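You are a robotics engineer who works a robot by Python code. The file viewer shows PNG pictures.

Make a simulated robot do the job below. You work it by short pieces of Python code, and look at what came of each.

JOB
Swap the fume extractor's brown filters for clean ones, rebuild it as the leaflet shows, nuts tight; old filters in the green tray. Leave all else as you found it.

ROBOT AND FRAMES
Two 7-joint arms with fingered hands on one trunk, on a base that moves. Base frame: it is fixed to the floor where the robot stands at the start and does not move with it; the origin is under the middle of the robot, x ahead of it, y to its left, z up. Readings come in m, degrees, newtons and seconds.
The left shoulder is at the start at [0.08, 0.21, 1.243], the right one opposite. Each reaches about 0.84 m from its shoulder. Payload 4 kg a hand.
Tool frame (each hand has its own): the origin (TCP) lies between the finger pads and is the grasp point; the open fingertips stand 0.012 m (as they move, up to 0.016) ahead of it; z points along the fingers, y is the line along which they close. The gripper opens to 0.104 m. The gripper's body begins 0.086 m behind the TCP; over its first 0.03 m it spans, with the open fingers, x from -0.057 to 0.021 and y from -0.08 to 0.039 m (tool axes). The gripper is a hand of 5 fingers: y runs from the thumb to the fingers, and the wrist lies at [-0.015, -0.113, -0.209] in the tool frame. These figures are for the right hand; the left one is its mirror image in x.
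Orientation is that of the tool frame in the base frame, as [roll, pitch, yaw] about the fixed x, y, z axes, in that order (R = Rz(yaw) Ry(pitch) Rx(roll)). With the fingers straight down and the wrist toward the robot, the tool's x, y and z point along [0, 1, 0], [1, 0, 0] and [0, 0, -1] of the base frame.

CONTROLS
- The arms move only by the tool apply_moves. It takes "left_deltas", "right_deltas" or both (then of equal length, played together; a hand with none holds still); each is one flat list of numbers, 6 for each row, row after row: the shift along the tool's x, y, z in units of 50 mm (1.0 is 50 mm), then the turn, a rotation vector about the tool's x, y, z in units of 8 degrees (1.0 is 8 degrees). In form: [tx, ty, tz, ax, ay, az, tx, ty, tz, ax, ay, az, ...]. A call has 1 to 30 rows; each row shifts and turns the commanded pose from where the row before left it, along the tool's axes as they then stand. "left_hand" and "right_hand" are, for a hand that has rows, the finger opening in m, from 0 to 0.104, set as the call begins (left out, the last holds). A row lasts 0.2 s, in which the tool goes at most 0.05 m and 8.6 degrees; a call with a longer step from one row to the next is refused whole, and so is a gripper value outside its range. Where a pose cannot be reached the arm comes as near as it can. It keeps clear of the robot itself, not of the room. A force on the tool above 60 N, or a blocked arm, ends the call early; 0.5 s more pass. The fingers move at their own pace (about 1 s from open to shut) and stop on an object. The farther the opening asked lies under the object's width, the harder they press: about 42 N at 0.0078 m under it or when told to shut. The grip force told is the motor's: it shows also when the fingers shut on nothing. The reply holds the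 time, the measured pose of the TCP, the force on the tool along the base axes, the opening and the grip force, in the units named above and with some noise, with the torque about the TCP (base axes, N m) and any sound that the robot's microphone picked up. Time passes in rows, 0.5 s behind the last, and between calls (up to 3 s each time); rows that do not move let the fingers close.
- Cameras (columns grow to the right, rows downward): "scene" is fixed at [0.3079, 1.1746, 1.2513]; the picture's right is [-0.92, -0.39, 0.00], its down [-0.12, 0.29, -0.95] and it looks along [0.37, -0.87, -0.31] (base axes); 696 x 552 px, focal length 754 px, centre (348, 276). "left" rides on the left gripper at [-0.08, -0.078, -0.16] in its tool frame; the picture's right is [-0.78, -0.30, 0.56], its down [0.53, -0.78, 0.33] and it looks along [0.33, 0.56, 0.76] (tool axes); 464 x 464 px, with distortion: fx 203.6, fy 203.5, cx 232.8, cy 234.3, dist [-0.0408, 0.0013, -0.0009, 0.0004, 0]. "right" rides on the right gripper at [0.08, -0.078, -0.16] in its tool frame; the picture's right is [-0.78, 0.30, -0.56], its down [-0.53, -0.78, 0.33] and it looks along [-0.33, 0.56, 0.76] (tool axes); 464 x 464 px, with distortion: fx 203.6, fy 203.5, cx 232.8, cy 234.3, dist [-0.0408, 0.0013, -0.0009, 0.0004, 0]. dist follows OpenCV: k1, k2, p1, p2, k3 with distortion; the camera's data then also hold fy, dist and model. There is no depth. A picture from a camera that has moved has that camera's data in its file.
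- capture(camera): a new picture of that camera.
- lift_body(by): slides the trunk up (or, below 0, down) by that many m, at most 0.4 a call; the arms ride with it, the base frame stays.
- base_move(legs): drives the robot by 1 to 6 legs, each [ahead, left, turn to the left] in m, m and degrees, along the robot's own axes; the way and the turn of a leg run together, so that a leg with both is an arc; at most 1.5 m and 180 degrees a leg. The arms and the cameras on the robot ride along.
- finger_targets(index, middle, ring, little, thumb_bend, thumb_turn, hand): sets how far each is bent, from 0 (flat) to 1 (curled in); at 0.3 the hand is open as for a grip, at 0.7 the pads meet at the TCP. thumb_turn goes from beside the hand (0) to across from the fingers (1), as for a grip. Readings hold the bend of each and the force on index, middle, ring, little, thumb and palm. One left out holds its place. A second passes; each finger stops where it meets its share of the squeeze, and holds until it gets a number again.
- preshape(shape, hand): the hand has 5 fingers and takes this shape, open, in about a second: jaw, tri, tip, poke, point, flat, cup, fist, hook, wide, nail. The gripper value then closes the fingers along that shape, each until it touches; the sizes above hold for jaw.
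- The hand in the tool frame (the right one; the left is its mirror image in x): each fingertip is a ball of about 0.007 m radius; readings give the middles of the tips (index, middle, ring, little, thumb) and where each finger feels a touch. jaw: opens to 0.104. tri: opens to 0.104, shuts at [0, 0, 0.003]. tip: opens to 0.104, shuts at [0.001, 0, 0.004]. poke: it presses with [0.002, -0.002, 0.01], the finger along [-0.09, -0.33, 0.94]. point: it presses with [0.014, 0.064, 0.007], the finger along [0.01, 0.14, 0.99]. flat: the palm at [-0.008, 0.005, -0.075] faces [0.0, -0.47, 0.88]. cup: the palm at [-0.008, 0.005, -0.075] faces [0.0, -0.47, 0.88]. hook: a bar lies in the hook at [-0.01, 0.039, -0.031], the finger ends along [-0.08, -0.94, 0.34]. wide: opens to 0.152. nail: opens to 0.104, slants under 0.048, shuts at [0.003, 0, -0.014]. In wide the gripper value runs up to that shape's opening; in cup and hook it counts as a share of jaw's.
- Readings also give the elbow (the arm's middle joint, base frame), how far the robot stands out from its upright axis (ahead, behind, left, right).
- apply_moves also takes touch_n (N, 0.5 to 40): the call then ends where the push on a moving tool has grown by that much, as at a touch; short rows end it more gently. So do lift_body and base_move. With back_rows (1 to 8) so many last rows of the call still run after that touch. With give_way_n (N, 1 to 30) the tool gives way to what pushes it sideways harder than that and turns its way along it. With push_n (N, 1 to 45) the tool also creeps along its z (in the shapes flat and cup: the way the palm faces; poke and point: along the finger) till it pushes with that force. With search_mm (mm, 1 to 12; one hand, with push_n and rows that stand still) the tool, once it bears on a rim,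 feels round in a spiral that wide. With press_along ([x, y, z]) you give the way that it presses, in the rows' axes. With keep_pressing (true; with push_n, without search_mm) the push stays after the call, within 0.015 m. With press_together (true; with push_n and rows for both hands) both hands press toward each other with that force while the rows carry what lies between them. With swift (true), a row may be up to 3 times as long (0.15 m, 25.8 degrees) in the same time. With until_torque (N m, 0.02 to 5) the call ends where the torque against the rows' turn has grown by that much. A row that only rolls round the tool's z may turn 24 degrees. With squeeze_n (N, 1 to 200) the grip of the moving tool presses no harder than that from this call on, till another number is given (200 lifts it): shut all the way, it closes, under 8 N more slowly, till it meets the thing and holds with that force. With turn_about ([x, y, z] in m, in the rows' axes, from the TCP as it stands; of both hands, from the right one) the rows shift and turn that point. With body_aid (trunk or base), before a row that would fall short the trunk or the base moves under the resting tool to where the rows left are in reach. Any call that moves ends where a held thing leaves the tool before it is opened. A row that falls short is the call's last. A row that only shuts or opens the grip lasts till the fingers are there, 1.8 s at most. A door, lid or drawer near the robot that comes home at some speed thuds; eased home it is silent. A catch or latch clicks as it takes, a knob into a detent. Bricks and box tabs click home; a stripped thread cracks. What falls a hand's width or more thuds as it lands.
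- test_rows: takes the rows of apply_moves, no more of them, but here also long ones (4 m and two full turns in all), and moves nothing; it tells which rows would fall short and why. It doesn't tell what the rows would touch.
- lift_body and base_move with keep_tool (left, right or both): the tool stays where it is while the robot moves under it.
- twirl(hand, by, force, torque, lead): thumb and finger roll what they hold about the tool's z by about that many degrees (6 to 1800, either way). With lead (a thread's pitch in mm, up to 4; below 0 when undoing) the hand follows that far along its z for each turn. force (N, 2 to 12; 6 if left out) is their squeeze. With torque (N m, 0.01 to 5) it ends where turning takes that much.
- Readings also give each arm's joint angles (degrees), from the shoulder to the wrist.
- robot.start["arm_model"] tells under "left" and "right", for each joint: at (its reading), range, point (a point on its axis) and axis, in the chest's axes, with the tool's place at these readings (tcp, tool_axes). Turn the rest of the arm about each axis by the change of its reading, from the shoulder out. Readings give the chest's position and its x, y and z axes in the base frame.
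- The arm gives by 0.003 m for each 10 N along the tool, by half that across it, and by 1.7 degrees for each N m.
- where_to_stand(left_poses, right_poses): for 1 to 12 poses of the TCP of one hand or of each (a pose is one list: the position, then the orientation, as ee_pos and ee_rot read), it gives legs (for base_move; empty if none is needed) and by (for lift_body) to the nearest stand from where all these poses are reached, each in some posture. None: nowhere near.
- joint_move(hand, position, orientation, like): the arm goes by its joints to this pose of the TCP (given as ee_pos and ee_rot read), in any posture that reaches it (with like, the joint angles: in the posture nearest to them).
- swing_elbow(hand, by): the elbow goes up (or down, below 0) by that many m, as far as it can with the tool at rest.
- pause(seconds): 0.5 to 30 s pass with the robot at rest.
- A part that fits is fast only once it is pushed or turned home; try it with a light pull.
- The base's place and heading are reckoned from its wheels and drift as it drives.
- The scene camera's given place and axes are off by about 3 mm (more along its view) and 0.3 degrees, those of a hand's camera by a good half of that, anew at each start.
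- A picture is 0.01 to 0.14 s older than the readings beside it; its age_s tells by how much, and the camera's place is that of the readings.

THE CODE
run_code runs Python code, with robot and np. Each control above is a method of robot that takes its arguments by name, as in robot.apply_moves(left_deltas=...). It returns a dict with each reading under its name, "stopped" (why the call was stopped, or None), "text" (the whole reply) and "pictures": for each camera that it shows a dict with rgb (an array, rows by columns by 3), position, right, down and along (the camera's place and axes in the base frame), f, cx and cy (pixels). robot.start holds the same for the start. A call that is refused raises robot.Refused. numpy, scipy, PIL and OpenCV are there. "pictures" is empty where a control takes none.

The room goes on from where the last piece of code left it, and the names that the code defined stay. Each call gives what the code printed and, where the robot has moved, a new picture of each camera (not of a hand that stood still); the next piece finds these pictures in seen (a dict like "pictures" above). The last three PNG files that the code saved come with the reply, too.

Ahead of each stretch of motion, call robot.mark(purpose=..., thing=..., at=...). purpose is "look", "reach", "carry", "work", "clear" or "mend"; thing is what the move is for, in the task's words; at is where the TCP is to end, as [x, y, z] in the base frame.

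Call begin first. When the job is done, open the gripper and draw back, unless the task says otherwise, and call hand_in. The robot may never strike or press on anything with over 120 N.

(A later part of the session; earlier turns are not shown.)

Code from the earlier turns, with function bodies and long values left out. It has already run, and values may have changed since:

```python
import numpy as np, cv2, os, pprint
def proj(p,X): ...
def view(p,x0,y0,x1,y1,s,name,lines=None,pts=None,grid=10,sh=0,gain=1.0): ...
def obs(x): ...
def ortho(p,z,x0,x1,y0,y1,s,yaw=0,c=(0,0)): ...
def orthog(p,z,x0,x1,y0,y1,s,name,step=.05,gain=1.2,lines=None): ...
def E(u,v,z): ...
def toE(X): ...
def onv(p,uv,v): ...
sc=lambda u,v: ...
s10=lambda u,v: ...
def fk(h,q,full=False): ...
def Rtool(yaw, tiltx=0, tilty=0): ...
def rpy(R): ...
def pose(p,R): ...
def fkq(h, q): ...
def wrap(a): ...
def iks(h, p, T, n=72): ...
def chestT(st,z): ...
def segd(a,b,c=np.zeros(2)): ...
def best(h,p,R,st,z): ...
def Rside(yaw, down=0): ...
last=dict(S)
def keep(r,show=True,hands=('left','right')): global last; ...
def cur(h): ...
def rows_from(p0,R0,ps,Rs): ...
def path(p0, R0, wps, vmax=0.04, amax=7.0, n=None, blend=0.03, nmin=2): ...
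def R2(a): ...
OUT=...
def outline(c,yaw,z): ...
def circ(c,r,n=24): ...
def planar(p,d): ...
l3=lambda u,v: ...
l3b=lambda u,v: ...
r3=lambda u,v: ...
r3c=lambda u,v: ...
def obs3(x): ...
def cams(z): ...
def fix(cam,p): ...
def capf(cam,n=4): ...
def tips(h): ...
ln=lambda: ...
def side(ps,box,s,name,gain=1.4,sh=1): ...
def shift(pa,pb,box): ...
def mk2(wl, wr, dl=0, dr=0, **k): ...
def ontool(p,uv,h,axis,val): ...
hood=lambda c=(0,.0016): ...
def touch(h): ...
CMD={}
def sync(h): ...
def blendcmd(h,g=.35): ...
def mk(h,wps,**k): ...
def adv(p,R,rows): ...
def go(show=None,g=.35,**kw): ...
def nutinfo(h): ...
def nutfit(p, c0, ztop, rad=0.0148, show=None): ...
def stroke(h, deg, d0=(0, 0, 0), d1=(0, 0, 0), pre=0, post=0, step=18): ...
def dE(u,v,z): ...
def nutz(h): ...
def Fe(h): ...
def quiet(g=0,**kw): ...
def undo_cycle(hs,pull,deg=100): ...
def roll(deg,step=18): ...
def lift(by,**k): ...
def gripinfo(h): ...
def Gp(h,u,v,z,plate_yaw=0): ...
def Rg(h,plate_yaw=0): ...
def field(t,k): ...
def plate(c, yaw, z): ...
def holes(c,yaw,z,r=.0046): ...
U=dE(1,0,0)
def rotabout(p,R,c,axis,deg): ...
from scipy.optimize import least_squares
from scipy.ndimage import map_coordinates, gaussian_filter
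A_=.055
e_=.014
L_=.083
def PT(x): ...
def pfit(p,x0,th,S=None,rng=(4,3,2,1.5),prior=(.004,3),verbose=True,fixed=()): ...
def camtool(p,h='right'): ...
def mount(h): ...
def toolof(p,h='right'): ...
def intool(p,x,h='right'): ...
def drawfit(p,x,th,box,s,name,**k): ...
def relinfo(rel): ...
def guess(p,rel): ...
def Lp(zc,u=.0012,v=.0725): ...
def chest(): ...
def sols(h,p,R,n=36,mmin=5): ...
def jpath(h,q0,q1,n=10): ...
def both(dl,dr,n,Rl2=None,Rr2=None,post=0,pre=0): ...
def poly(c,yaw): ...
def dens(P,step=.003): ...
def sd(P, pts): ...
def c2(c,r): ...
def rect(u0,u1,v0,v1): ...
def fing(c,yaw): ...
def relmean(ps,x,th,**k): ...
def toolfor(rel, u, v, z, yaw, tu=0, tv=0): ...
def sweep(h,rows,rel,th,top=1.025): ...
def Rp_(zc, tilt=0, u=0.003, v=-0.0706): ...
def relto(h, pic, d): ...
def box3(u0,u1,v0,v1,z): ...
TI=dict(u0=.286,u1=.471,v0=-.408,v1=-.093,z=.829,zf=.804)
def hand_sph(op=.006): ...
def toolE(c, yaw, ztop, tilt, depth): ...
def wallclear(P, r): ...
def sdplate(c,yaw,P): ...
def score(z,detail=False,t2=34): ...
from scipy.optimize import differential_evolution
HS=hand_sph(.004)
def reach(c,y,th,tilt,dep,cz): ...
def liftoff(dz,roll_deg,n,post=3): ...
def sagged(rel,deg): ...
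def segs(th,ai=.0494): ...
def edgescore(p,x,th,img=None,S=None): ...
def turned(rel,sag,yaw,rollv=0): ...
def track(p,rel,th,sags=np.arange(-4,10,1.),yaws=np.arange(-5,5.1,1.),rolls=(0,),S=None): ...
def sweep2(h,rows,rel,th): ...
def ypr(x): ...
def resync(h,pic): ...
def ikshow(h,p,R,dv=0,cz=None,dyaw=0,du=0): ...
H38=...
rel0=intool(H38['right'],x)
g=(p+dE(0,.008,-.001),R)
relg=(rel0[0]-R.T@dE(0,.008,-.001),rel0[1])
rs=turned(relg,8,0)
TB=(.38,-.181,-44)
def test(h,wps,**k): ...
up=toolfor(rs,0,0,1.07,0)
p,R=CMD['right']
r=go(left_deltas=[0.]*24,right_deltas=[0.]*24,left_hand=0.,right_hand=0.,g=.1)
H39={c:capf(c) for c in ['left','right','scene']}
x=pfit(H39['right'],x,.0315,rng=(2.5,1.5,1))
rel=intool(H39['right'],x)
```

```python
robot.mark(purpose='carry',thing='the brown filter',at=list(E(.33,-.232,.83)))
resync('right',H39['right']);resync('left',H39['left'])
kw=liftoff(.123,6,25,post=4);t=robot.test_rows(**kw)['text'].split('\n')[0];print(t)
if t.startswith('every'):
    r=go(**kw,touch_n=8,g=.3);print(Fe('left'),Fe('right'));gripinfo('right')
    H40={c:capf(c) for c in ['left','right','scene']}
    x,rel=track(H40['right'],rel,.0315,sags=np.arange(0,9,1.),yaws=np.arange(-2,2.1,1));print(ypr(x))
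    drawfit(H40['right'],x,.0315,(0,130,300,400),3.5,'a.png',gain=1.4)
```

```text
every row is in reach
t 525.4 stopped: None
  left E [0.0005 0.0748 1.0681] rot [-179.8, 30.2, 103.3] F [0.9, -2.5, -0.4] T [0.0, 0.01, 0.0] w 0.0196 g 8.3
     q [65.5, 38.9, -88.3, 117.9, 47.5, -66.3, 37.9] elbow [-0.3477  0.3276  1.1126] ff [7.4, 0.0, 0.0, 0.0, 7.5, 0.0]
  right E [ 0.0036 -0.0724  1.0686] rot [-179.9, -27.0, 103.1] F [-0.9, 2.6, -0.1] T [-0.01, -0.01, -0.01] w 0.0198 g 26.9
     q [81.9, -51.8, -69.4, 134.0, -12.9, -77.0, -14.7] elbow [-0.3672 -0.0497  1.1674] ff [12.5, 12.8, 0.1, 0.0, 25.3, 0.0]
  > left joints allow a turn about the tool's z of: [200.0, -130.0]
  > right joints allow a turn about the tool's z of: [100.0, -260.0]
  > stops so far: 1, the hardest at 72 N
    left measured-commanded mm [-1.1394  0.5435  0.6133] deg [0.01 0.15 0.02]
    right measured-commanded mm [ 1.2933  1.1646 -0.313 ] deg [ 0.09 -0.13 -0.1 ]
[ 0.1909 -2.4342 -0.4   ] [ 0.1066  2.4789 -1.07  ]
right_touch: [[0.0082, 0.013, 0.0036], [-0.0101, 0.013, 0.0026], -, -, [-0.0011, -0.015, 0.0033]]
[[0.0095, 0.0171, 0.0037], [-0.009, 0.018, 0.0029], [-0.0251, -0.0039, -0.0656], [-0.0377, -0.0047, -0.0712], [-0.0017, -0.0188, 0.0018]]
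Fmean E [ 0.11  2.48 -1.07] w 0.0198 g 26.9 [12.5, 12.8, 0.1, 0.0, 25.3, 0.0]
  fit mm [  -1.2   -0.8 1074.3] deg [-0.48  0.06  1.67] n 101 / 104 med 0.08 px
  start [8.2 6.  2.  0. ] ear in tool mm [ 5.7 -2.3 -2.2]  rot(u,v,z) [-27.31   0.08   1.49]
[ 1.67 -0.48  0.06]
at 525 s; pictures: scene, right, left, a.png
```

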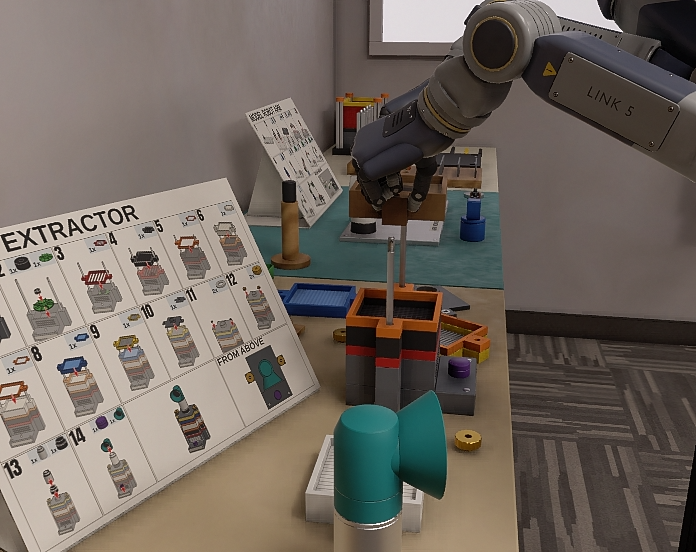

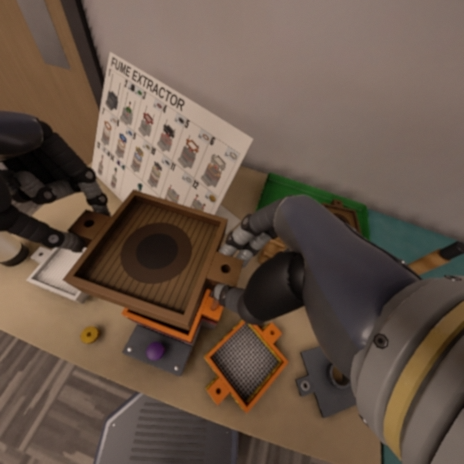

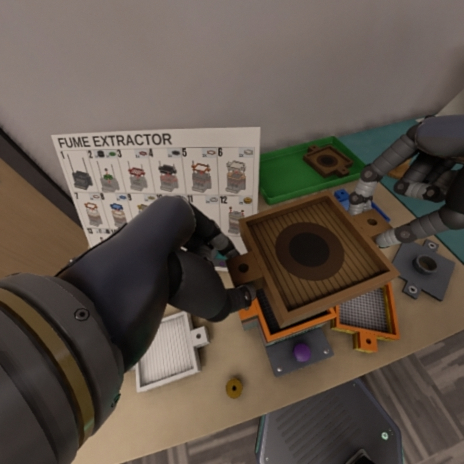

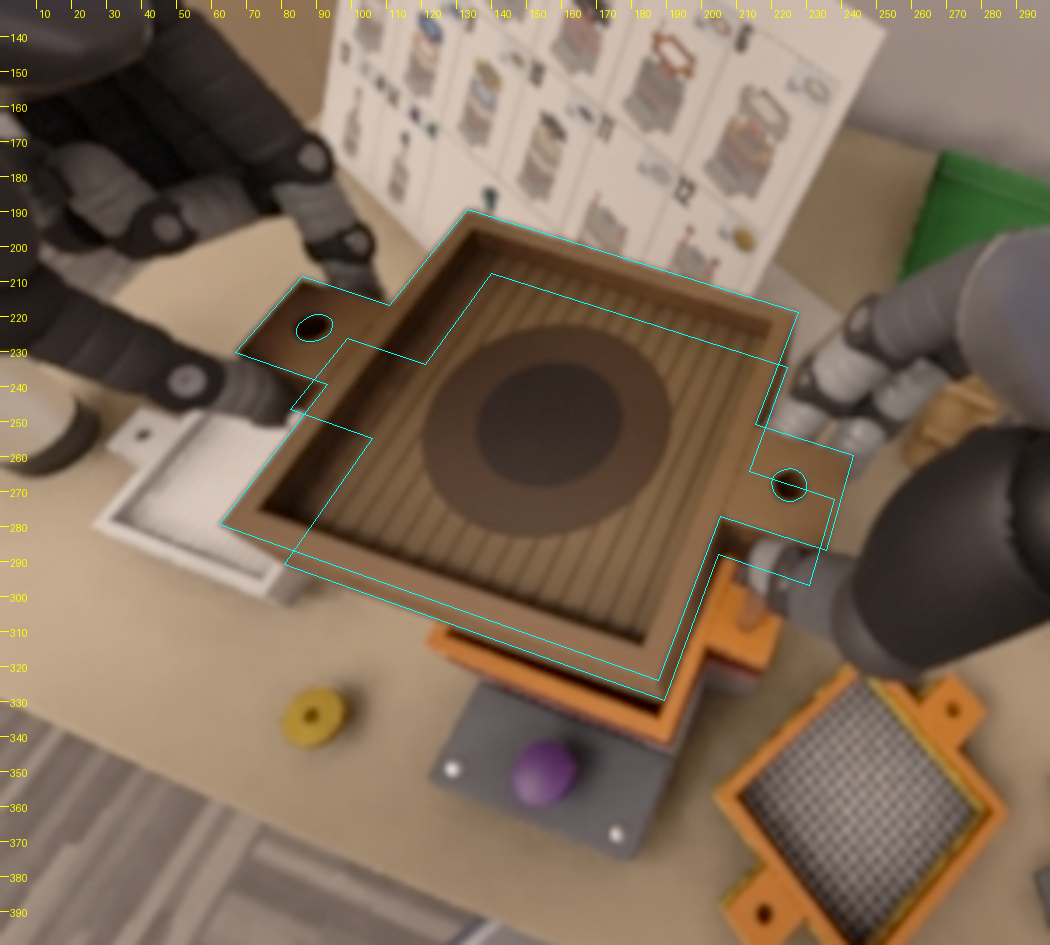

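```python
pl,Rl=CMD['left'];pr,Rr=CMD['right']
p2,R2_=rotabout(pr,Rr,pr+Rr@np.array([0,0,.004]),U,6)
r=go(left_deltas=[0.]*6*8,right_deltas=mk('right',[(p2+dE(0,.0005,0),R2_)],n=3)+[0.]*30,g=.3);print(Fe('left'),Fe('right'));gripinfo('right')
H41={c:capf(c) for c in ['right']}
x,rel=track(H41['right'],rel,.0315,sags=np.arange(0,9,1.),yaws=np.arange(-2,2.1,1));print(ypr(x))
TI.update(u0=.283,u1=.470,zf=.804)
DB=(np.array([.377,-.3323]),-81.7)
for t2 in (34,40):
    o=differential_evolution(lambda z:-score(np.r_[DB[0],DB[1],z],True,t2)[2:].min(),[(.34,.41),(-.22,-.15),(-75,-15)],seed=1,maxiter=40,popsize=10,tol=1e-3,polish=False)
    print(t2,o.x.round(4),(score(np.r_[DB[0],DB[1],o.x],True,t2)*1e3).round(1),[reach(o.x[:2],o.x[2],.0315,t2,.009,cz) for cz in (1.35,1.30,1.25)])
```

```text
t 527.1 stopped: None
  left E [0.0006 0.075  1.0682] rot [-179.8, 30.2, 103.3] F [0.2, -2.0, -0.4] T [0.02, -0.03, 0.03] w 0.0196 g 8.5
     q [65.5, 39.0, -88.2, 117.9, 47.5, -66.4, 37.9] elbow [-0.3477  0.3276  1.1126] ff [7.7, 0.0, 0.0, 0.0, 7.7, 0.0]
  right E [ 0.0025 -0.0724  1.0677] rot [-179.9, -32.7, 103.0] F [0.5, 1.5, -0.6] T [-0.1, -0.06, -0.04] w 0.0198 g 27.2
     q [83.0, -50.8, -63.7, 134.2, -2.5, -78.9, -16.6] elbow [-0.366  -0.0516  1.1665] ff [12.4, 13.1, 0.0, 0.0, 25.5, 0.1]
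  > left joints allow a turn about the tool's z of: [200.0, -130.0]
  > right joints allow a turn about the tool's z of: [90.0, -250.0]
  > stops so far: 1, the hardest at 72 N
    left measured-commanded mm [-0.6555  0.5531  0.5293] deg [0.01 0.1  0.02]
    right measured-commanded mm [-0.2115  0.7289 -0.91  ] deg [-0.23 -0.13 -0.18]
[ 0.2063 -2.2326  0.09  ] [-0.1729  1.8863 -1.69  ]
right_touch: [[0.009, 0.0134, 0.0033], [-0.0107, 0.0129, 0.004], -, -, [-0.0012, -0.0151, 0.0032]]
[[0.0095, 0.0171, 0.0037], [-0.0094, 0.0171, 0.003], [-0.0251, -0.0039, -0.0656], [-0.0377, -0.0047, -0.0712], [-0.0011, -0.0187, 0.0026]]
Fmean E [-0.17  1.89 -1.69] w 0.0198 g 27.2 [12.4, 13.1, 0.0, 0.0, 25.5, 0.1]
  fit mm [  -0.9   -1.2 1073.1] deg [-0.13 -0.13  1.25] n 101 / 104 med 0.06 px
  start [8.3 5.  0.  0. ] ear in tool mm [ 6.1 -2.3 -1.4]  rot(u,v,z) [-32.67   0.05   1.15]
[ 1.25 -0.13 -0.13]
34 [  0.3852  -0.1778 -43.1239] [ 8.8  7.2  7.   7.  19.4  7. ] [(np.float64(30.0), [28.0, 35.0, -42.0, 38.0, -11.0, -24.0, 94.0], 36), (np.float64(30.0), [35.0, 34.0, -47.0, 51.0, -4.0, -34.0, 87.0], 49), (np.float64(30.0), [38.0, 35.0, -48.0, 61.0, -0.0, -43.0, 84.0], 59)]
40 [  0.3892  -0.1738 -43.5799] [ 8.8  7.2  3.1  3.  22.9  3. ] [(np.float64(30.0), [29.0, 34.0, -42.0, 36.0, -16.0, -17.0, 103.0], 34), (np.float64(30.0), [36.0, 33.0, -47.0, 50.0, -6.0, -27.0, 92.0], 48), (np.float64(30.0), [40.0, 33.0, -50.0, 61.0, -1.0, -36.0, 88.0], 59)]
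at 527 s; pictures: scene, right
```

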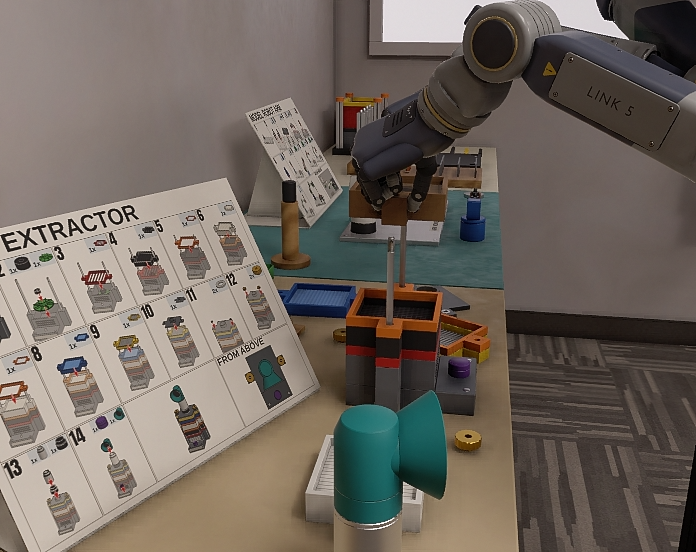

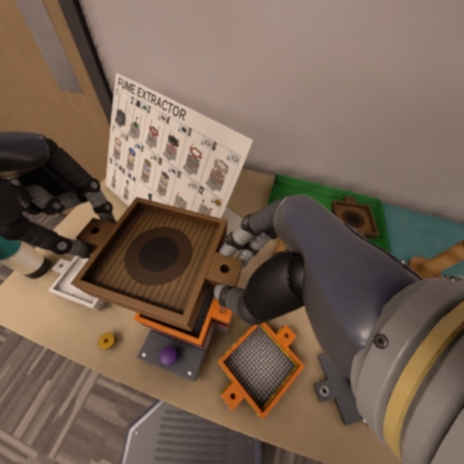

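```python
r=go(left_deltas=[0.]*18,left_hand=.046,g=0);print(Fe('left'),Fe('right'))
H42={c:capf(c) for c in ['right']}
x,rel=track(H42['right'],rel,.0315,sags=np.arange(-2,9,1.),yaws=np.arange(-8,6.1,1));print(ypr(x))
drawfit(H42['right'],x,.0315,(0,130,300,400),3.5,'a.png',gain=1.4)
resync('right',H42['right'])
TB=(.384,-.180,-43)
w=[toolfor(rel,-.001,-.04,1.078,0),toolfor(rel,.06,-.165,1.07,-5),toolfor(rel,.24,-.215,1.0,-28),toolfor(rel,TB[0]-.004,TB[1]-.004,.895,TB[2])]
rr=test('right',w,vmax=.03,amax=5,blend=.05);sweep2('right',rr,rel,.0315)
```

```text
t 528.9 stopped: None
  left E [0.0006 0.0753 1.0683] rot [-179.8, 30.2, 103.2] F [0.0, -0.1, -0.2] T [-0.01, -0.02, 0.01] w 0.0436 g 0.0
     q [65.6, 39.0, -88.2, 117.9, 47.7, -66.3, 37.8] elbow [-0.3495  0.331   1.1171] ff [0.0, 0.0, 0.0, 0.0, 0.1, 0.0]
  > left joints allow a turn about the tool's z of: [200.0, -130.0]
  > stops so far: 1, the hardest at 72 N
    left measured-commanded mm [-0.4893  0.7019  0.4705] deg [ 0.01  0.07 -0.09]
[-0.0542 -0.3261  0.21  ] [ 0.1227  0.1771 -1.4   ]
  fit mm [  -3.9   -1.2 1075.6] deg [ 1.53 -0.4   3.74] n 101 / 104 med 0.07 px
  start [ 8.2 -2.   3.   0. ] ear in tool mm [ 6.6 -2.5 -1.5]  rot(u,v,z) [-31.02   0.45   3.62]
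[ 3.75  1.52 -0.45]
19 every row is in reach
0 c [-0.003 -0.009  1.076] low 1.043 stack -0.011 leaflet 0.150 cam [-0.07 -0.1   1.25] step 9 0.9
1 c [ 0.001 -0.034  1.077] low 1.044 stack -0.035 leaflet 0.147 cam [-0.07 -0.12  1.25] step 26 2.2
2 c [ 0.012 -0.062  1.076] low 1.044 stack -0.052 leaflet 0.137 cam [-0.06 -0.14  1.25] step 29 1.6
3 c [ 0.023 -0.09   1.075] low 1.043 stack -0.044 leaflet 0.125 cam [-0.05 -0.17  1.25] step 29 1.3
4 c [ 0.037 -0.117  1.073] low 1.042 stack -0.021 leaflet 0.118 cam [-0.04 -0.2   1.25] step 30 1.1
5 c [ 0.053 -0.141  1.07 ] low 1.038 stack -0.000 leaflet 0.114 cam [-0.03 -0.22  1.24] step 28 1.6
6 c [ 0.074 -0.16   1.063] low 1.032 stack 0.020 leaflet 0.110 cam [-0.01 -0.23  1.24] step 27 2.3
7 c [ 0.1   -0.174  1.054] low 1.023 stack 0.049 leaflet 0.101 cam [ 0.01 -0.24  1.23] step 27 3.1
8 c [ 0.13  -0.183  1.043] low 1.011 stack 0.071 leaflet 0.087 cam [ 0.04 -0.25  1.22] step 29 3.8
9 c [ 0.161 -0.192  1.031] low 0.999 stack 0.098 leaflet 0.086 cam [ 0.06 -0.25  1.21] step 30 4.0
10 c [ 0.192 -0.2    1.019] low 0.987 stack 0.129 leaflet 0.093 cam [ 0.09 -0.25  1.19] step 30 4.0
11 c [ 0.222 -0.206  1.005] low 0.974 stack 0.161 leaflet 0.110 cam [ 0.12 -0.25  1.18] step 29 3.7
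12 c [ 0.25  -0.208  0.99 ] low 0.958 stack 0.189 leaflet 0.119 cam [ 0.14 -0.24  1.16] step 29 3.3
13 c [ 0.276 -0.206  0.973] low 0.941 stack 0.212 leaflet 0.134 cam [ 0.17 -0.24  1.15] step 29 3.0
14 c [ 0.301 -0.201  0.954] low 0.923 stack 0.230 leaflet 0.153 cam [ 0.19 -0.23  1.13] step 30 2.7
15 c [ 0.326 -0.195  0.936] low 0.904 stack 0.246 leaflet 0.177 cam [ 0.22 -0.22  1.11] step 30 2.7
16 c [ 0.351 -0.19   0.917] low 0.885 stack 0.260 leaflet 0.202 cam [ 0.24 -0.21  1.09] step 30 2.7
17 c [ 0.373 -0.186  0.9  ] low 0.869 stack 0.275 leaflet 0.222 cam [ 0.26 -0.2   1.07] step 26 2.3
18 c [ 0.38  -0.184  0.895] low 0.863 stack 0.280 leaflet 0.228 cam [ 0.27 -0.19  1.07] step 9 0.8
at 529 s; pictures: scene, left, a.png
```

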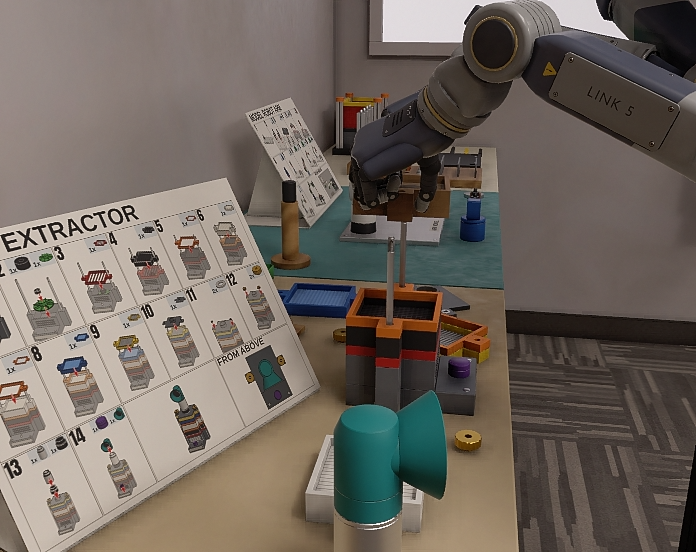

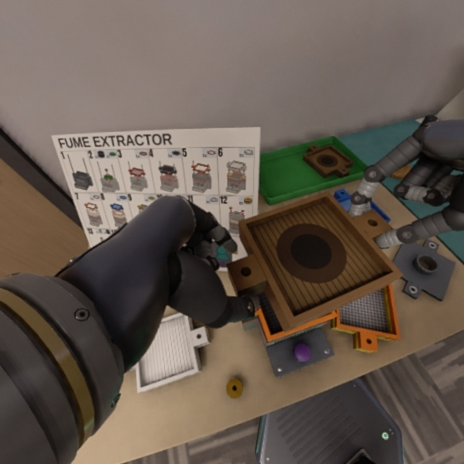

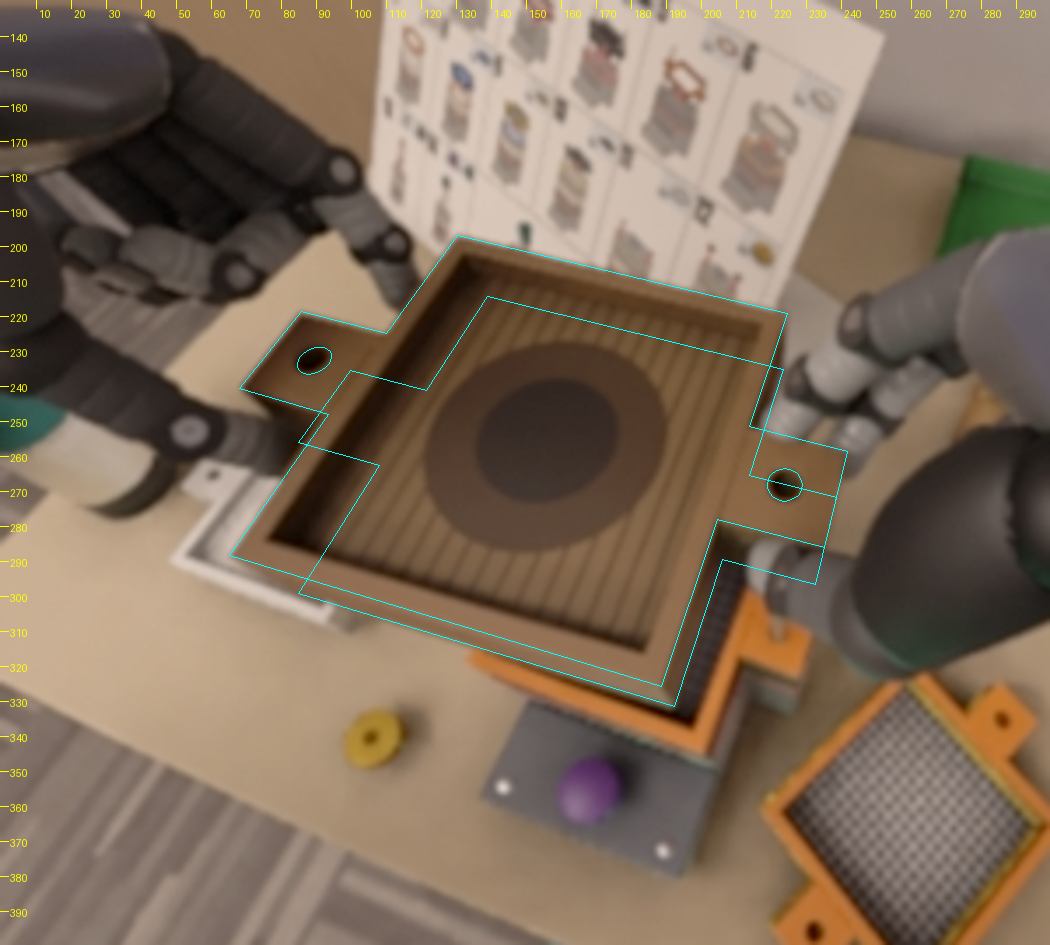

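```python
r=go(right_deltas=rr,g=.6);gripinfo('right')
H43={c:capf(c) for c in ['right','left']}
x,rel=track(H43['right'],rel,.0315,sags=np.arange(-2,14,1.),yaws=np.arange(-12,6.1,1));print(ypr(x))
c,Rp=PT(x);O=np.c_[OUT,np.zeros(len(OUT))];print(np.array([toE(a) for a in c+(O-[0,0,.0315])@Rp.T]).round(3))
view(H43['right'],0,100,380,440,2.8,'a.png',gain=1.6,lines=[box3(.278,.476,-.412,-.089,.828),c+O@Rp.T,plate(DB[0],DB[1],.823)])
```

```text
t 533.7 stopped: None
  right E [ 0.331  -0.2381  0.8921] rot [-178.7, -31.4, 56.0] F [0.0, -0.5, -1.8] T [-0.1, 0.04, 0.02] w 0.0189 g 27.1
     q [36.4, 34.8, -49.8, 56.2, -4.4, -43.0, 90.4] elbow [-0.1167 -0.3402  1.0904] ff [12.9, 12.3, 0.1, 0.0, 25.1, 0.0]
  > right joints allow a turn about the tool's z of: [80.0, -100.0]
  > stops so far: 1, the hardest at 72 N
    right measured-commanded mm [-0.1356  1.594   1.7749] deg [0.65 0.27 0.32]
right_touch: [[0.0078, 0.0131, 0.0034], [-0.0097, 0.0133, 0.0034], -, -, [-0.0011, -0.0147, 0.0037]]
[[0.0077, 0.0172, 0.0042], [-0.0093, 0.0173, 0.0025], [-0.0251, -0.0039, -0.0656], [-0.0377, -0.0047, -0.0712], [-0.0011, -0.0201, 0.0027]]
Fmean E [ 0.12  0.18 -1.4 ] w 0.0189 g 27.1 [12.9, 12.3, 0.1, 0.0, 25.1, 0.0]
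  fit mm [ 383.3 -188.8  888. ] deg [ -7.39   3.32 -46.79] n 96 / 104 med 0.28 px
  start [ 5.7  9.  -4.   0. ] ear in tool mm [ 6.4 -2.8 -2.3]  rot(u,v,z) [-39.11  -1.18  -0.41]
[-46.86  -7.88   0.11]
[[ 0.303 -0.189  0.864]
 [ 0.382 -0.114  0.849]
 [ 0.41  -0.144  0.849]
 [ 0.431 -0.125  0.845]
 [ 0.45  -0.146  0.845]
 [ 0.429 -0.165  0.849]
 [ 0.457 -0.195  0.849]
 [ 0.378 -0.269  0.864]
 [ 0.35  -0.239  0.864]
 [ 0.33  -0.258  0.868]
 [ 0.311 -0.238  0.868]
 [ 0.331 -0.219  0.864]
 [ 0.303 -0.189  0.864]]
at 534 s; pictures: scene, right, a.png
```

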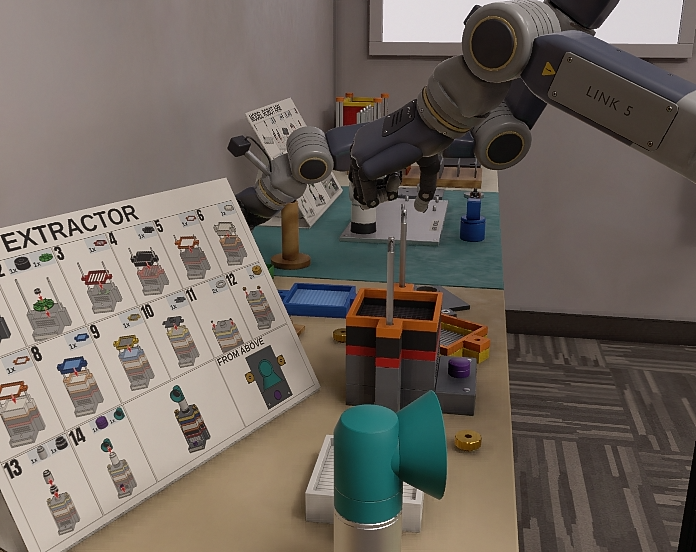

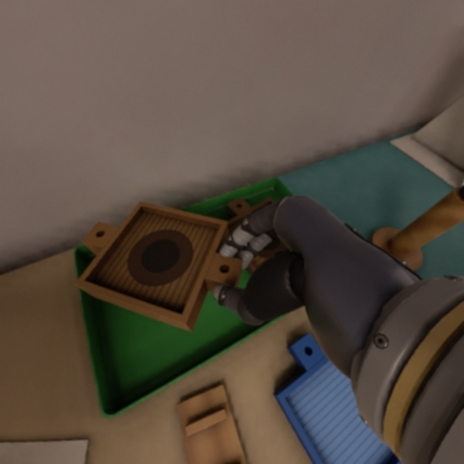

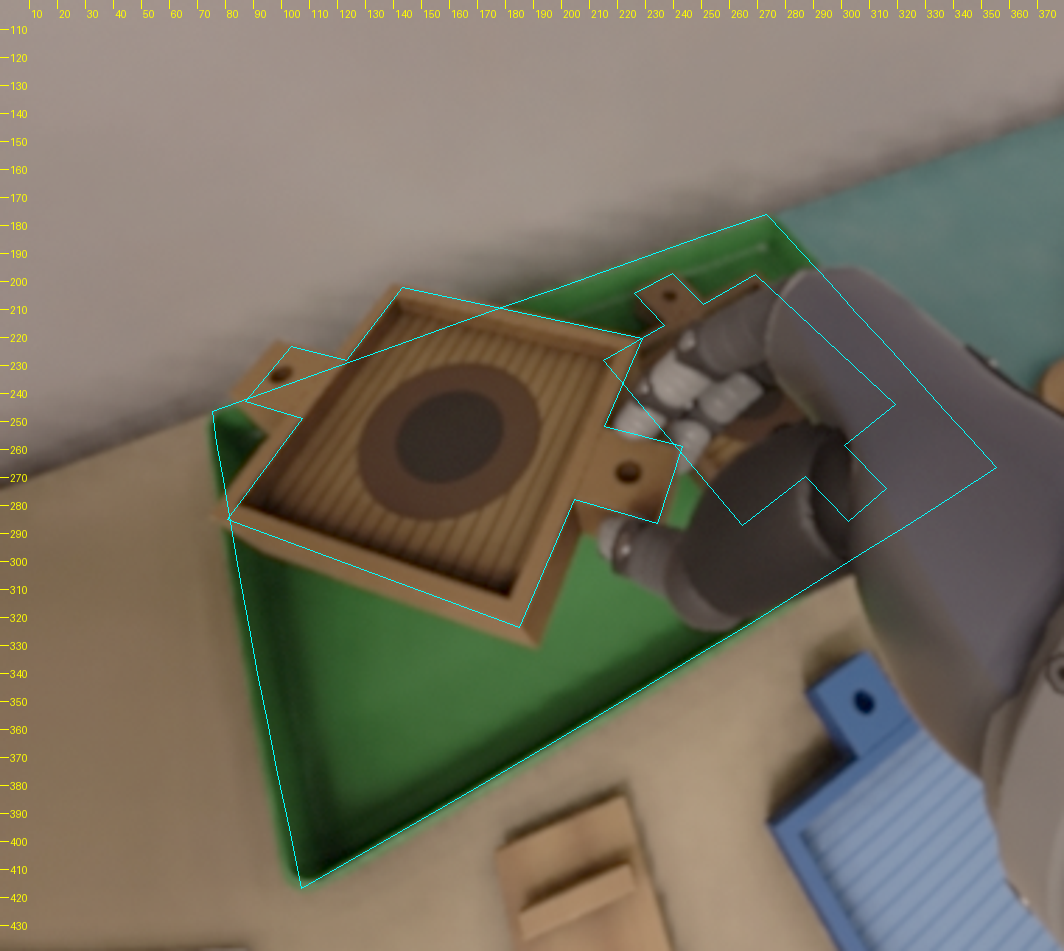

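```python
def track(p,rel,th,sags=np.arange(-4,10,1.),yaws=np.arange(-5,5.1,1.),rolls=(0,),S=None,k=8):
    img=np.dstack([gaussian_filter(p['rgb'][...,c].astype(float),.9) for c in range(3)])
    B=sorted(((edgescore(p,guess(p,turned(rel,s,y,r_)),th,img,S),s,y,r_) for s in sags for y in yaws for r_ in rolls),reverse=True)
    pick=[]
    for b in B:
        if all(abs(b[1]-q[1])+abs(b[2]-q[2])+abs(b[3]-q[3])>2.1 for q in pick): pick.append(b)
        if len(pick)>=k: break
    out=[]
    for b in pick:
        x=pfit(p,guess(p,turned(rel,*b[1:])),th,rng=(2,1.5,1.2),S=S,verbose=False);out.append((edgescore(p,x,th,img,S),x))
    x=pfit(p,max(out,key=lambda o:o[0])[1],th,rng=(1.2,),S=S);r2=intool(p,x);print('  scores',np.round([o[0] for o in out],2),relinfo(r2));return x,r2
rel42=intool(H42['right'],pfit(H42['right'],(-.0039,-.0012,1.0756,1.53,-.4,3.74),.0315,rng=(1.2,),verbose=False))
x,rel=track(H43['right'],rel42,.0315,sags=np.arange(-2,12,1.),yaws=np.arange(-8,6.1,1));print(ypr(x))
c,Rp=PT(x);print(np.array([toE(a) for a in c+(O-[0,0,.0315])@Rp.T]).round(3))
drawfit(H43['right'],x,.0315,(50,160,300,380),4.2,'a.png',gain=1.6)
orthog(H43['right'],.828,.24,.52,-.32,-.05,3400,'b.png',step=.02,gain=1.6,lines=[rect(.278,.476,-.412,-.089),rect(.283,.470,-.408,-.093)])
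```

```text
fit mm [ 383.3 -188.7  888.1] deg [ -7.4    3.34 -46.74] n 96 / 104 med 0.29 px
  scores [6.04 6.   6.   5.05 5.19 4.71 6.   4.6 ] ear in tool mm [ 6.4 -2.7 -2.3]  rot(u,v,z) [-39.13  -1.16  -0.37]
[-46.81  -7.89   0.12]
[[ 0.303 -0.189  0.865]
 [ 0.382 -0.114  0.849]
 [ 0.41  -0.144  0.849]
 [ 0.43  -0.125  0.845]
 [ 0.45  -0.146  0.845]
 [ 0.429 -0.165  0.849]
 [ 0.457 -0.194  0.849]
 [ 0.378 -0.269  0.864]
 [ 0.35  -0.239  0.864]
 [ 0.33  -0.258  0.868]
 [ 0.311 -0.238  0.868]
 [ 0.331 -0.219  0.864]
 [ 0.303 -0.189  0.865]]
at 534 s; pictures: a.png, b.png
```

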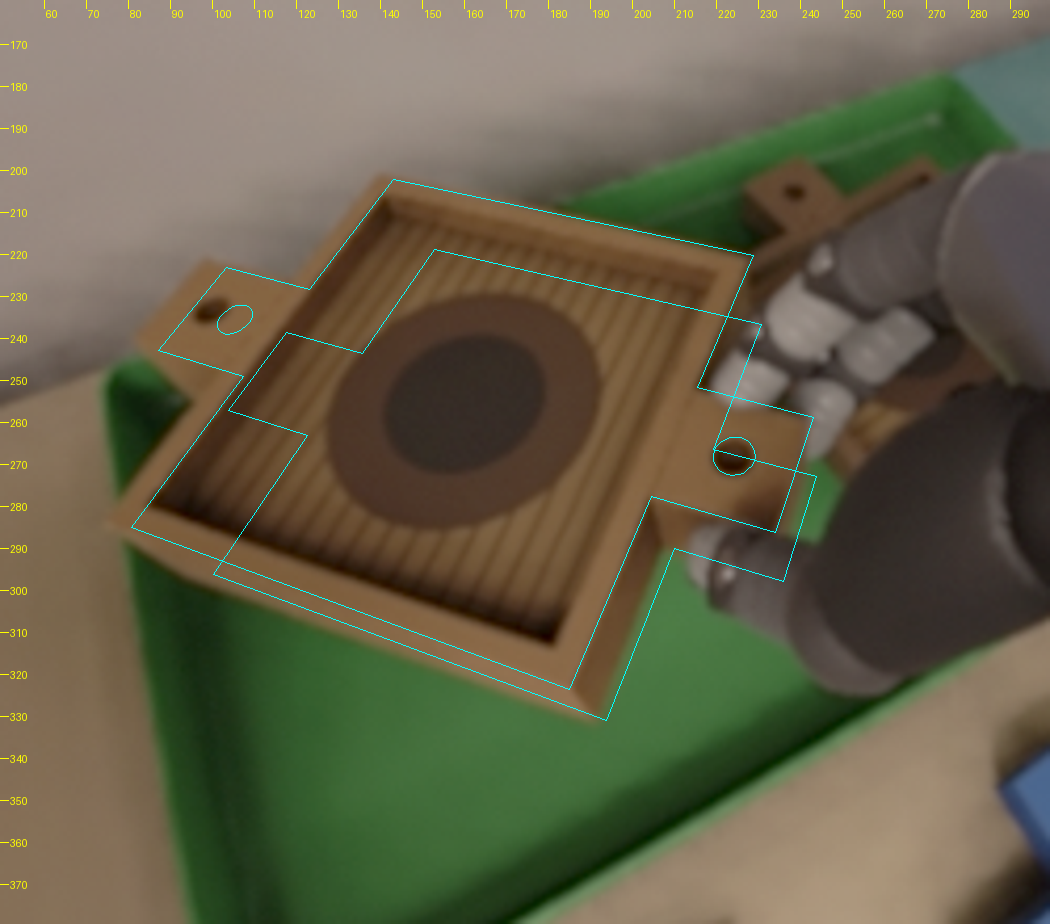

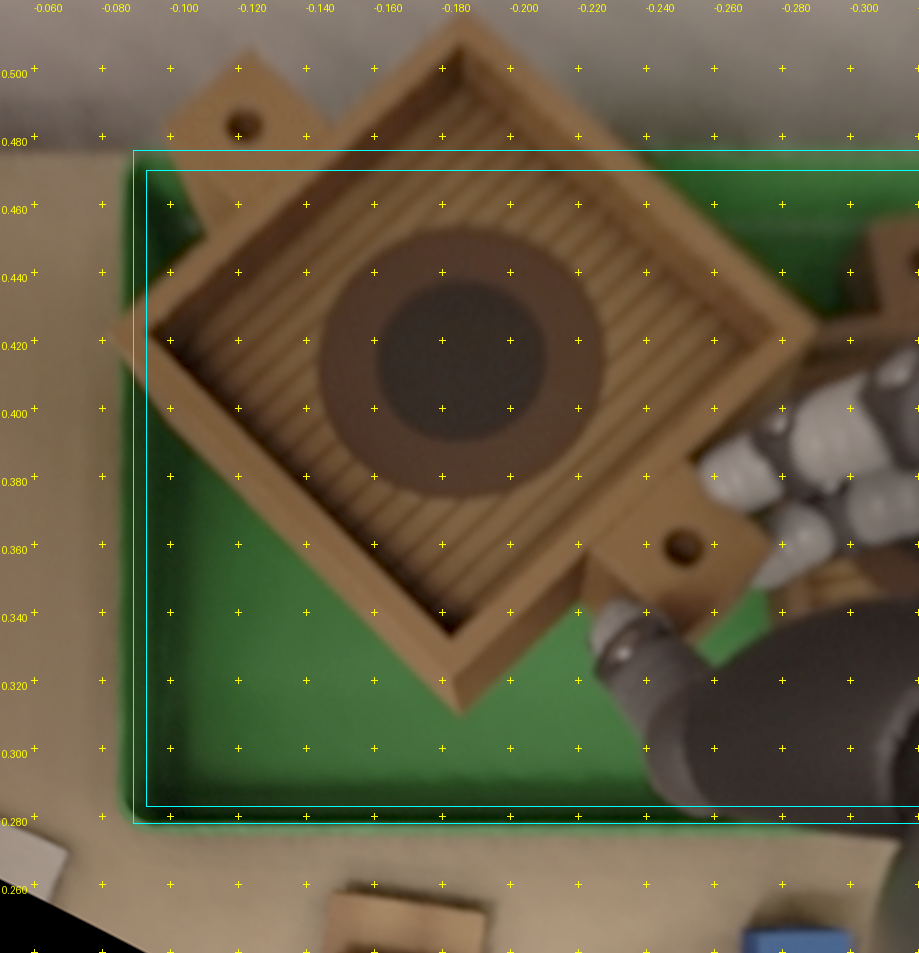

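```python
def pnp(p,obs,x0):
    P=np.array([o[0] for o in obs],float);uv=np.array([o[1] for o in obs],float)
    def res(z): c,R=PT(np.r_[z[:3]*1e-3,z[3:]]);return (proj(p,c+P@R.T)-uv).ravel()
    o=least_squares(res,np.r_[np.array(x0[:3])*1e3,x0[3:]]);print('pnp res',o.fun.round(1));return np.r_[o.x[:3]*1e-3,o.x[3:]]
x=pnp(H43['right'],[((0,.069,0),(99.5,233.5)),((0,-.069,0),(224,268.3)),((A_,A_,0),(139.5,200.9)),((-A_,A_,0),(74.5,284.3)),((A_,-A_,0),(228.5,220.5)),((-A_,-A_,0),(185.7,324.7)),((e_,L_,0),(98.3,221.2))],x)
print(x,ypr(x));x=pfit(H43['right'],x,.0315,rng=(1,.8));rel=intool(H43['right'],x);print(ypr(x),relinfo(rel))
drawfit(H43['right'],x,.0315,(50,160,300,380),4.2,'a.png',gain=1.6)
def landing(p,R,rel,th):
    c=p+R@rel[0];Rp=R@rel[1];B=np.array([toE(a) for a in c+(O-[0,0,th])@Rp.T]);D=dens(B[:,:2]);Q=np.array([toE(a) for a in p+HS[:,:3]@R.T])
    print('low %.4f high %.4f'%(B[:,2].min(),B[:,2].max()),'walls',np.round([D[:,0].min()-TI['u0'],TI['u1']-D[:,0].max(),TI['v1']-D[:,1].max()],4),'to dark %.4f'%sdplate(DB[0],DB[1],D).min(),
          'hand-wall %.4f'%wallclear(Q,HS[:,3]),'hand-dark %.4f'%(np.hypot(np.maximum(0,sdplate(DB[0],DB[1],Q)),np.maximum(0,Q[:,2]-.823))-HS[:,3]).min())
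TI.update(v1=-.091,z=.828)
for tu in (0,-3):
  for c_ in [(.384,-.180,-43),(.382,-.179,-40),(.384,-.178,-46)]:
    print(c_,tu,end=' ');landing(*toolfor(rel,c_[0],c_[1],.8355,c_[2],tu),rel,.0315)
```

```text
pnp res [ 0.7  0.2  0.4  0.1  0.2 -0.4 -0.3  0.4 -0.4  0.1 -0.2 -0.3 -0.3 -0.2]
[  0.3823  -0.1875   0.8921  -4.165    3.5254 -45.8959] [-45.86  -5.07   1.58]
  fit mm [ 383.1 -187.7  891.5] deg [ -3.6    4.16 -45.81] n 104 / 104 med 0.11 px
[-45.75  -4.8    2.37] ear in tool mm [ 6.5 -2.4 -2. ]  rot(u,v,z) [-36.05   1.26   0.02]
(0.384, -0.18, -43) 0 low 0.8040 high 0.8040 walls [0.0233 0.0083 0.0113] to dark 0.0174 hand-wall 0.0076 hand-dark 0.0074
(0.382, -0.179, -40) 0 low 0.8040 high 0.8040 walls [0.0215 0.0105 0.0105] to dark 0.0183 hand-wall 0.0088 hand-dark 0.0059
(0.384, -0.178, -46) 0 low 0.8040 high 0.8040 walls [0.0232 0.0082 0.0092] to dark 0.0199 hand-wall 0.0067 hand-dark 0.0110
(0.384, -0.18, -43) -3 low 0.7997 high 0.8084 walls [0.0222 0.0094 0.0125] to dark 0.0164 hand-wall 0.0143 hand-dark 0.0095
(0.382, -0.179, -40) -3 low 0.7997 high 0.8084 walls [0.0205 0.0116 0.0118] to dark 0.0173 hand-wall 0.0152 hand-dark 0.0089
(0.384, -0.178, -46) -3 low 0.7997 high 0.8084 walls [0.0221 0.0095 0.0104] to dark 0.0190 hand-wall 0.0136 hand-dark 0.0131
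at 534 s; pictures: a.png
```

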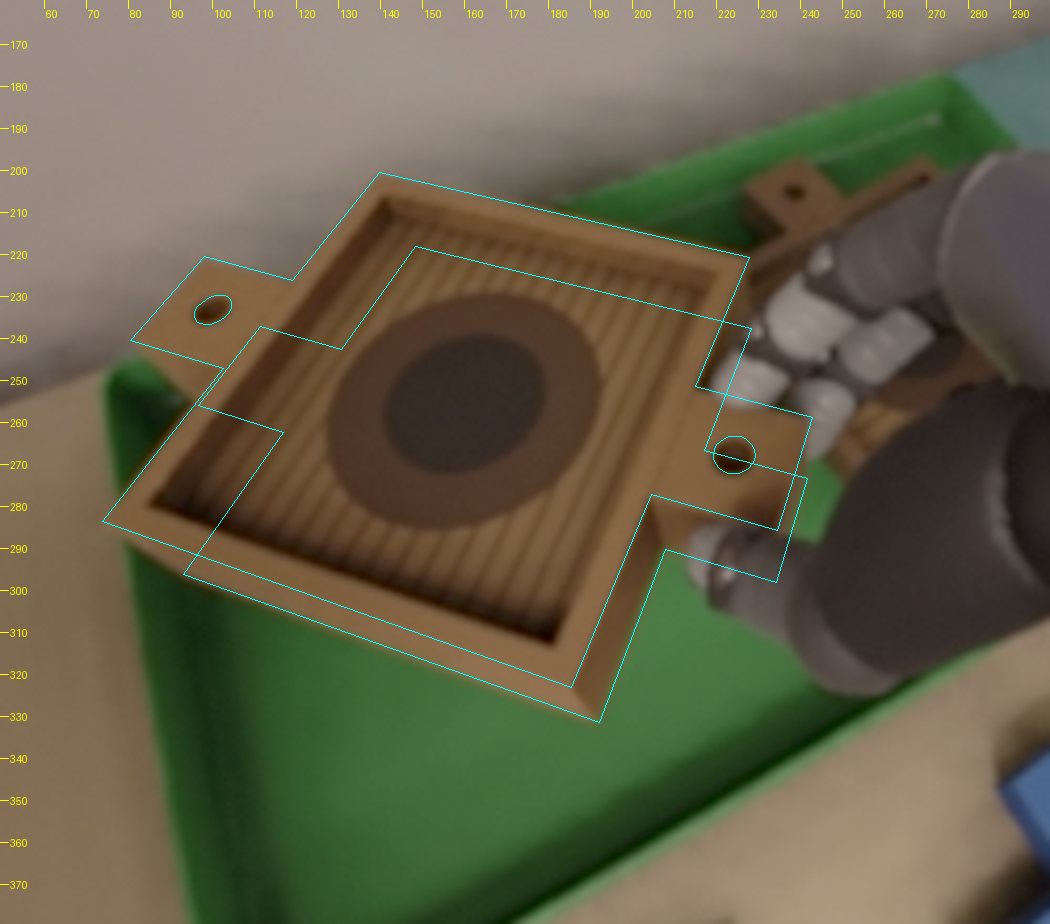

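```python
resync('right',H43['right'])
TB=(.381,-.180,-44.5)
landing(*toolfor(rel,TB[0],TB[1],.8307,TB[2],-4,1),rel,.0315)
rr=test('right',[toolfor(rel,TB[0],TB[1],.872,TB[2],-4,1),toolfor(rel,TB[0],TB[1],.828,TB[2],-4,1)],vmax=.005,amax=2,blend=.004)
r=go(right_deltas=rr,touch_n=4.5,g=.5);gripinfo('right')
H44={c:capf(c) for c in ['right','left']}
x,rel=track(H44['right'],rel,.0315,sags=np.arange(-7,3,1.),yaws=np.arange(-4,4.1,1));print(ypr(x))
c,Rp=PT(x);print(np.array([toE(a) for a in c+(O-[0,0,.0315])@Rp.T]).round(3))
drawfit(H44['right'],x,.0315,(20,130,320,400),3.5,'a.png',gain=1.7)
```

```text
low 0.7932 high 0.8053 walls [0.0184 0.0133 0.0125] to dark 0.0172 hand-wall 0.0112 hand-dark 0.0089
15 every row is in reach
t 537.3 stopped: stopped in row 15 (right hand): the force on the tool changed by as much as was asked; the commanded pose now lies on the row's line, as far along as the tool got
  right E [ 0.3319 -0.2307  0.8305] rot [179.3, -32.0, 58.0] F [1.6, 0.3, -0.5] T [-0.01, 0.01, 0.03] w 0.0183 g 26.9
     q [29.8, 34.5, -47.6, 41.6, -14.2, -30.4, 101.0] elbow [-0.1102 -0.3257  1.0939] ff [13.6, 11.4, 0.0, 0.0, 24.6, 0.1]
  > right joints allow a turn about the tool's z of: [60.0, -70.0]
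  > stops so far: 1, the hardest at 72 N
  > stopped in row 15 (right hand): the force on the tool changed by as much as was asked; the commanded pose now lies on the row's line, as far along as the tool got
right_touch: [[0.0067, 0.0128, 0.0039], [-0.0104, 0.013, 0.0047], -, -, [-0.0002, -0.015, 0.0032]]
[[0.0076, 0.017, 0.0038], [-0.0086, 0.0173, 0.0039], [-0.0251, -0.0039, -0.0656], [-0.0377, -0.0047, -0.0712], [-0.0011, -0.0201, 0.0027]]
Fmean E [ 0.12  0.18 -1.4 ] w 0.0183 g 26.9 [13.6, 11.4, 0.0, 0.0, 24.6, 0.1]
  fit mm [ 379.1 -175.1  835.9] deg [  0.25   0.18 -42.74] n 104 / 104 med 0.08 px
  scores [6.75 6.15 6.75 6.75 4.86 5.56 4.66 4.85] ear in tool mm [ 5.6 -2.5 -1.9]  rot(u,v,z) [-31.82   1.46   2.27]
[-42.74   0.16   0.26]
[[ 0.301 -0.178  0.804]
 [ 0.376 -0.097  0.805]
 [ 0.406 -0.125  0.805]
 [ 0.425 -0.104  0.805]
 [ 0.446 -0.123  0.805]
 [ 0.427 -0.144  0.805]
 [ 0.457 -0.172  0.804]
 [ 0.382 -0.253  0.804]
 [ 0.352 -0.225  0.804]
 [ 0.333 -0.245  0.804]
 [ 0.312 -0.226  0.804]
 [ 0.331 -0.206  0.804]
 [ 0.301 -0.178  0.804]]
at 537 s; pictures: scene, right, a.png
```

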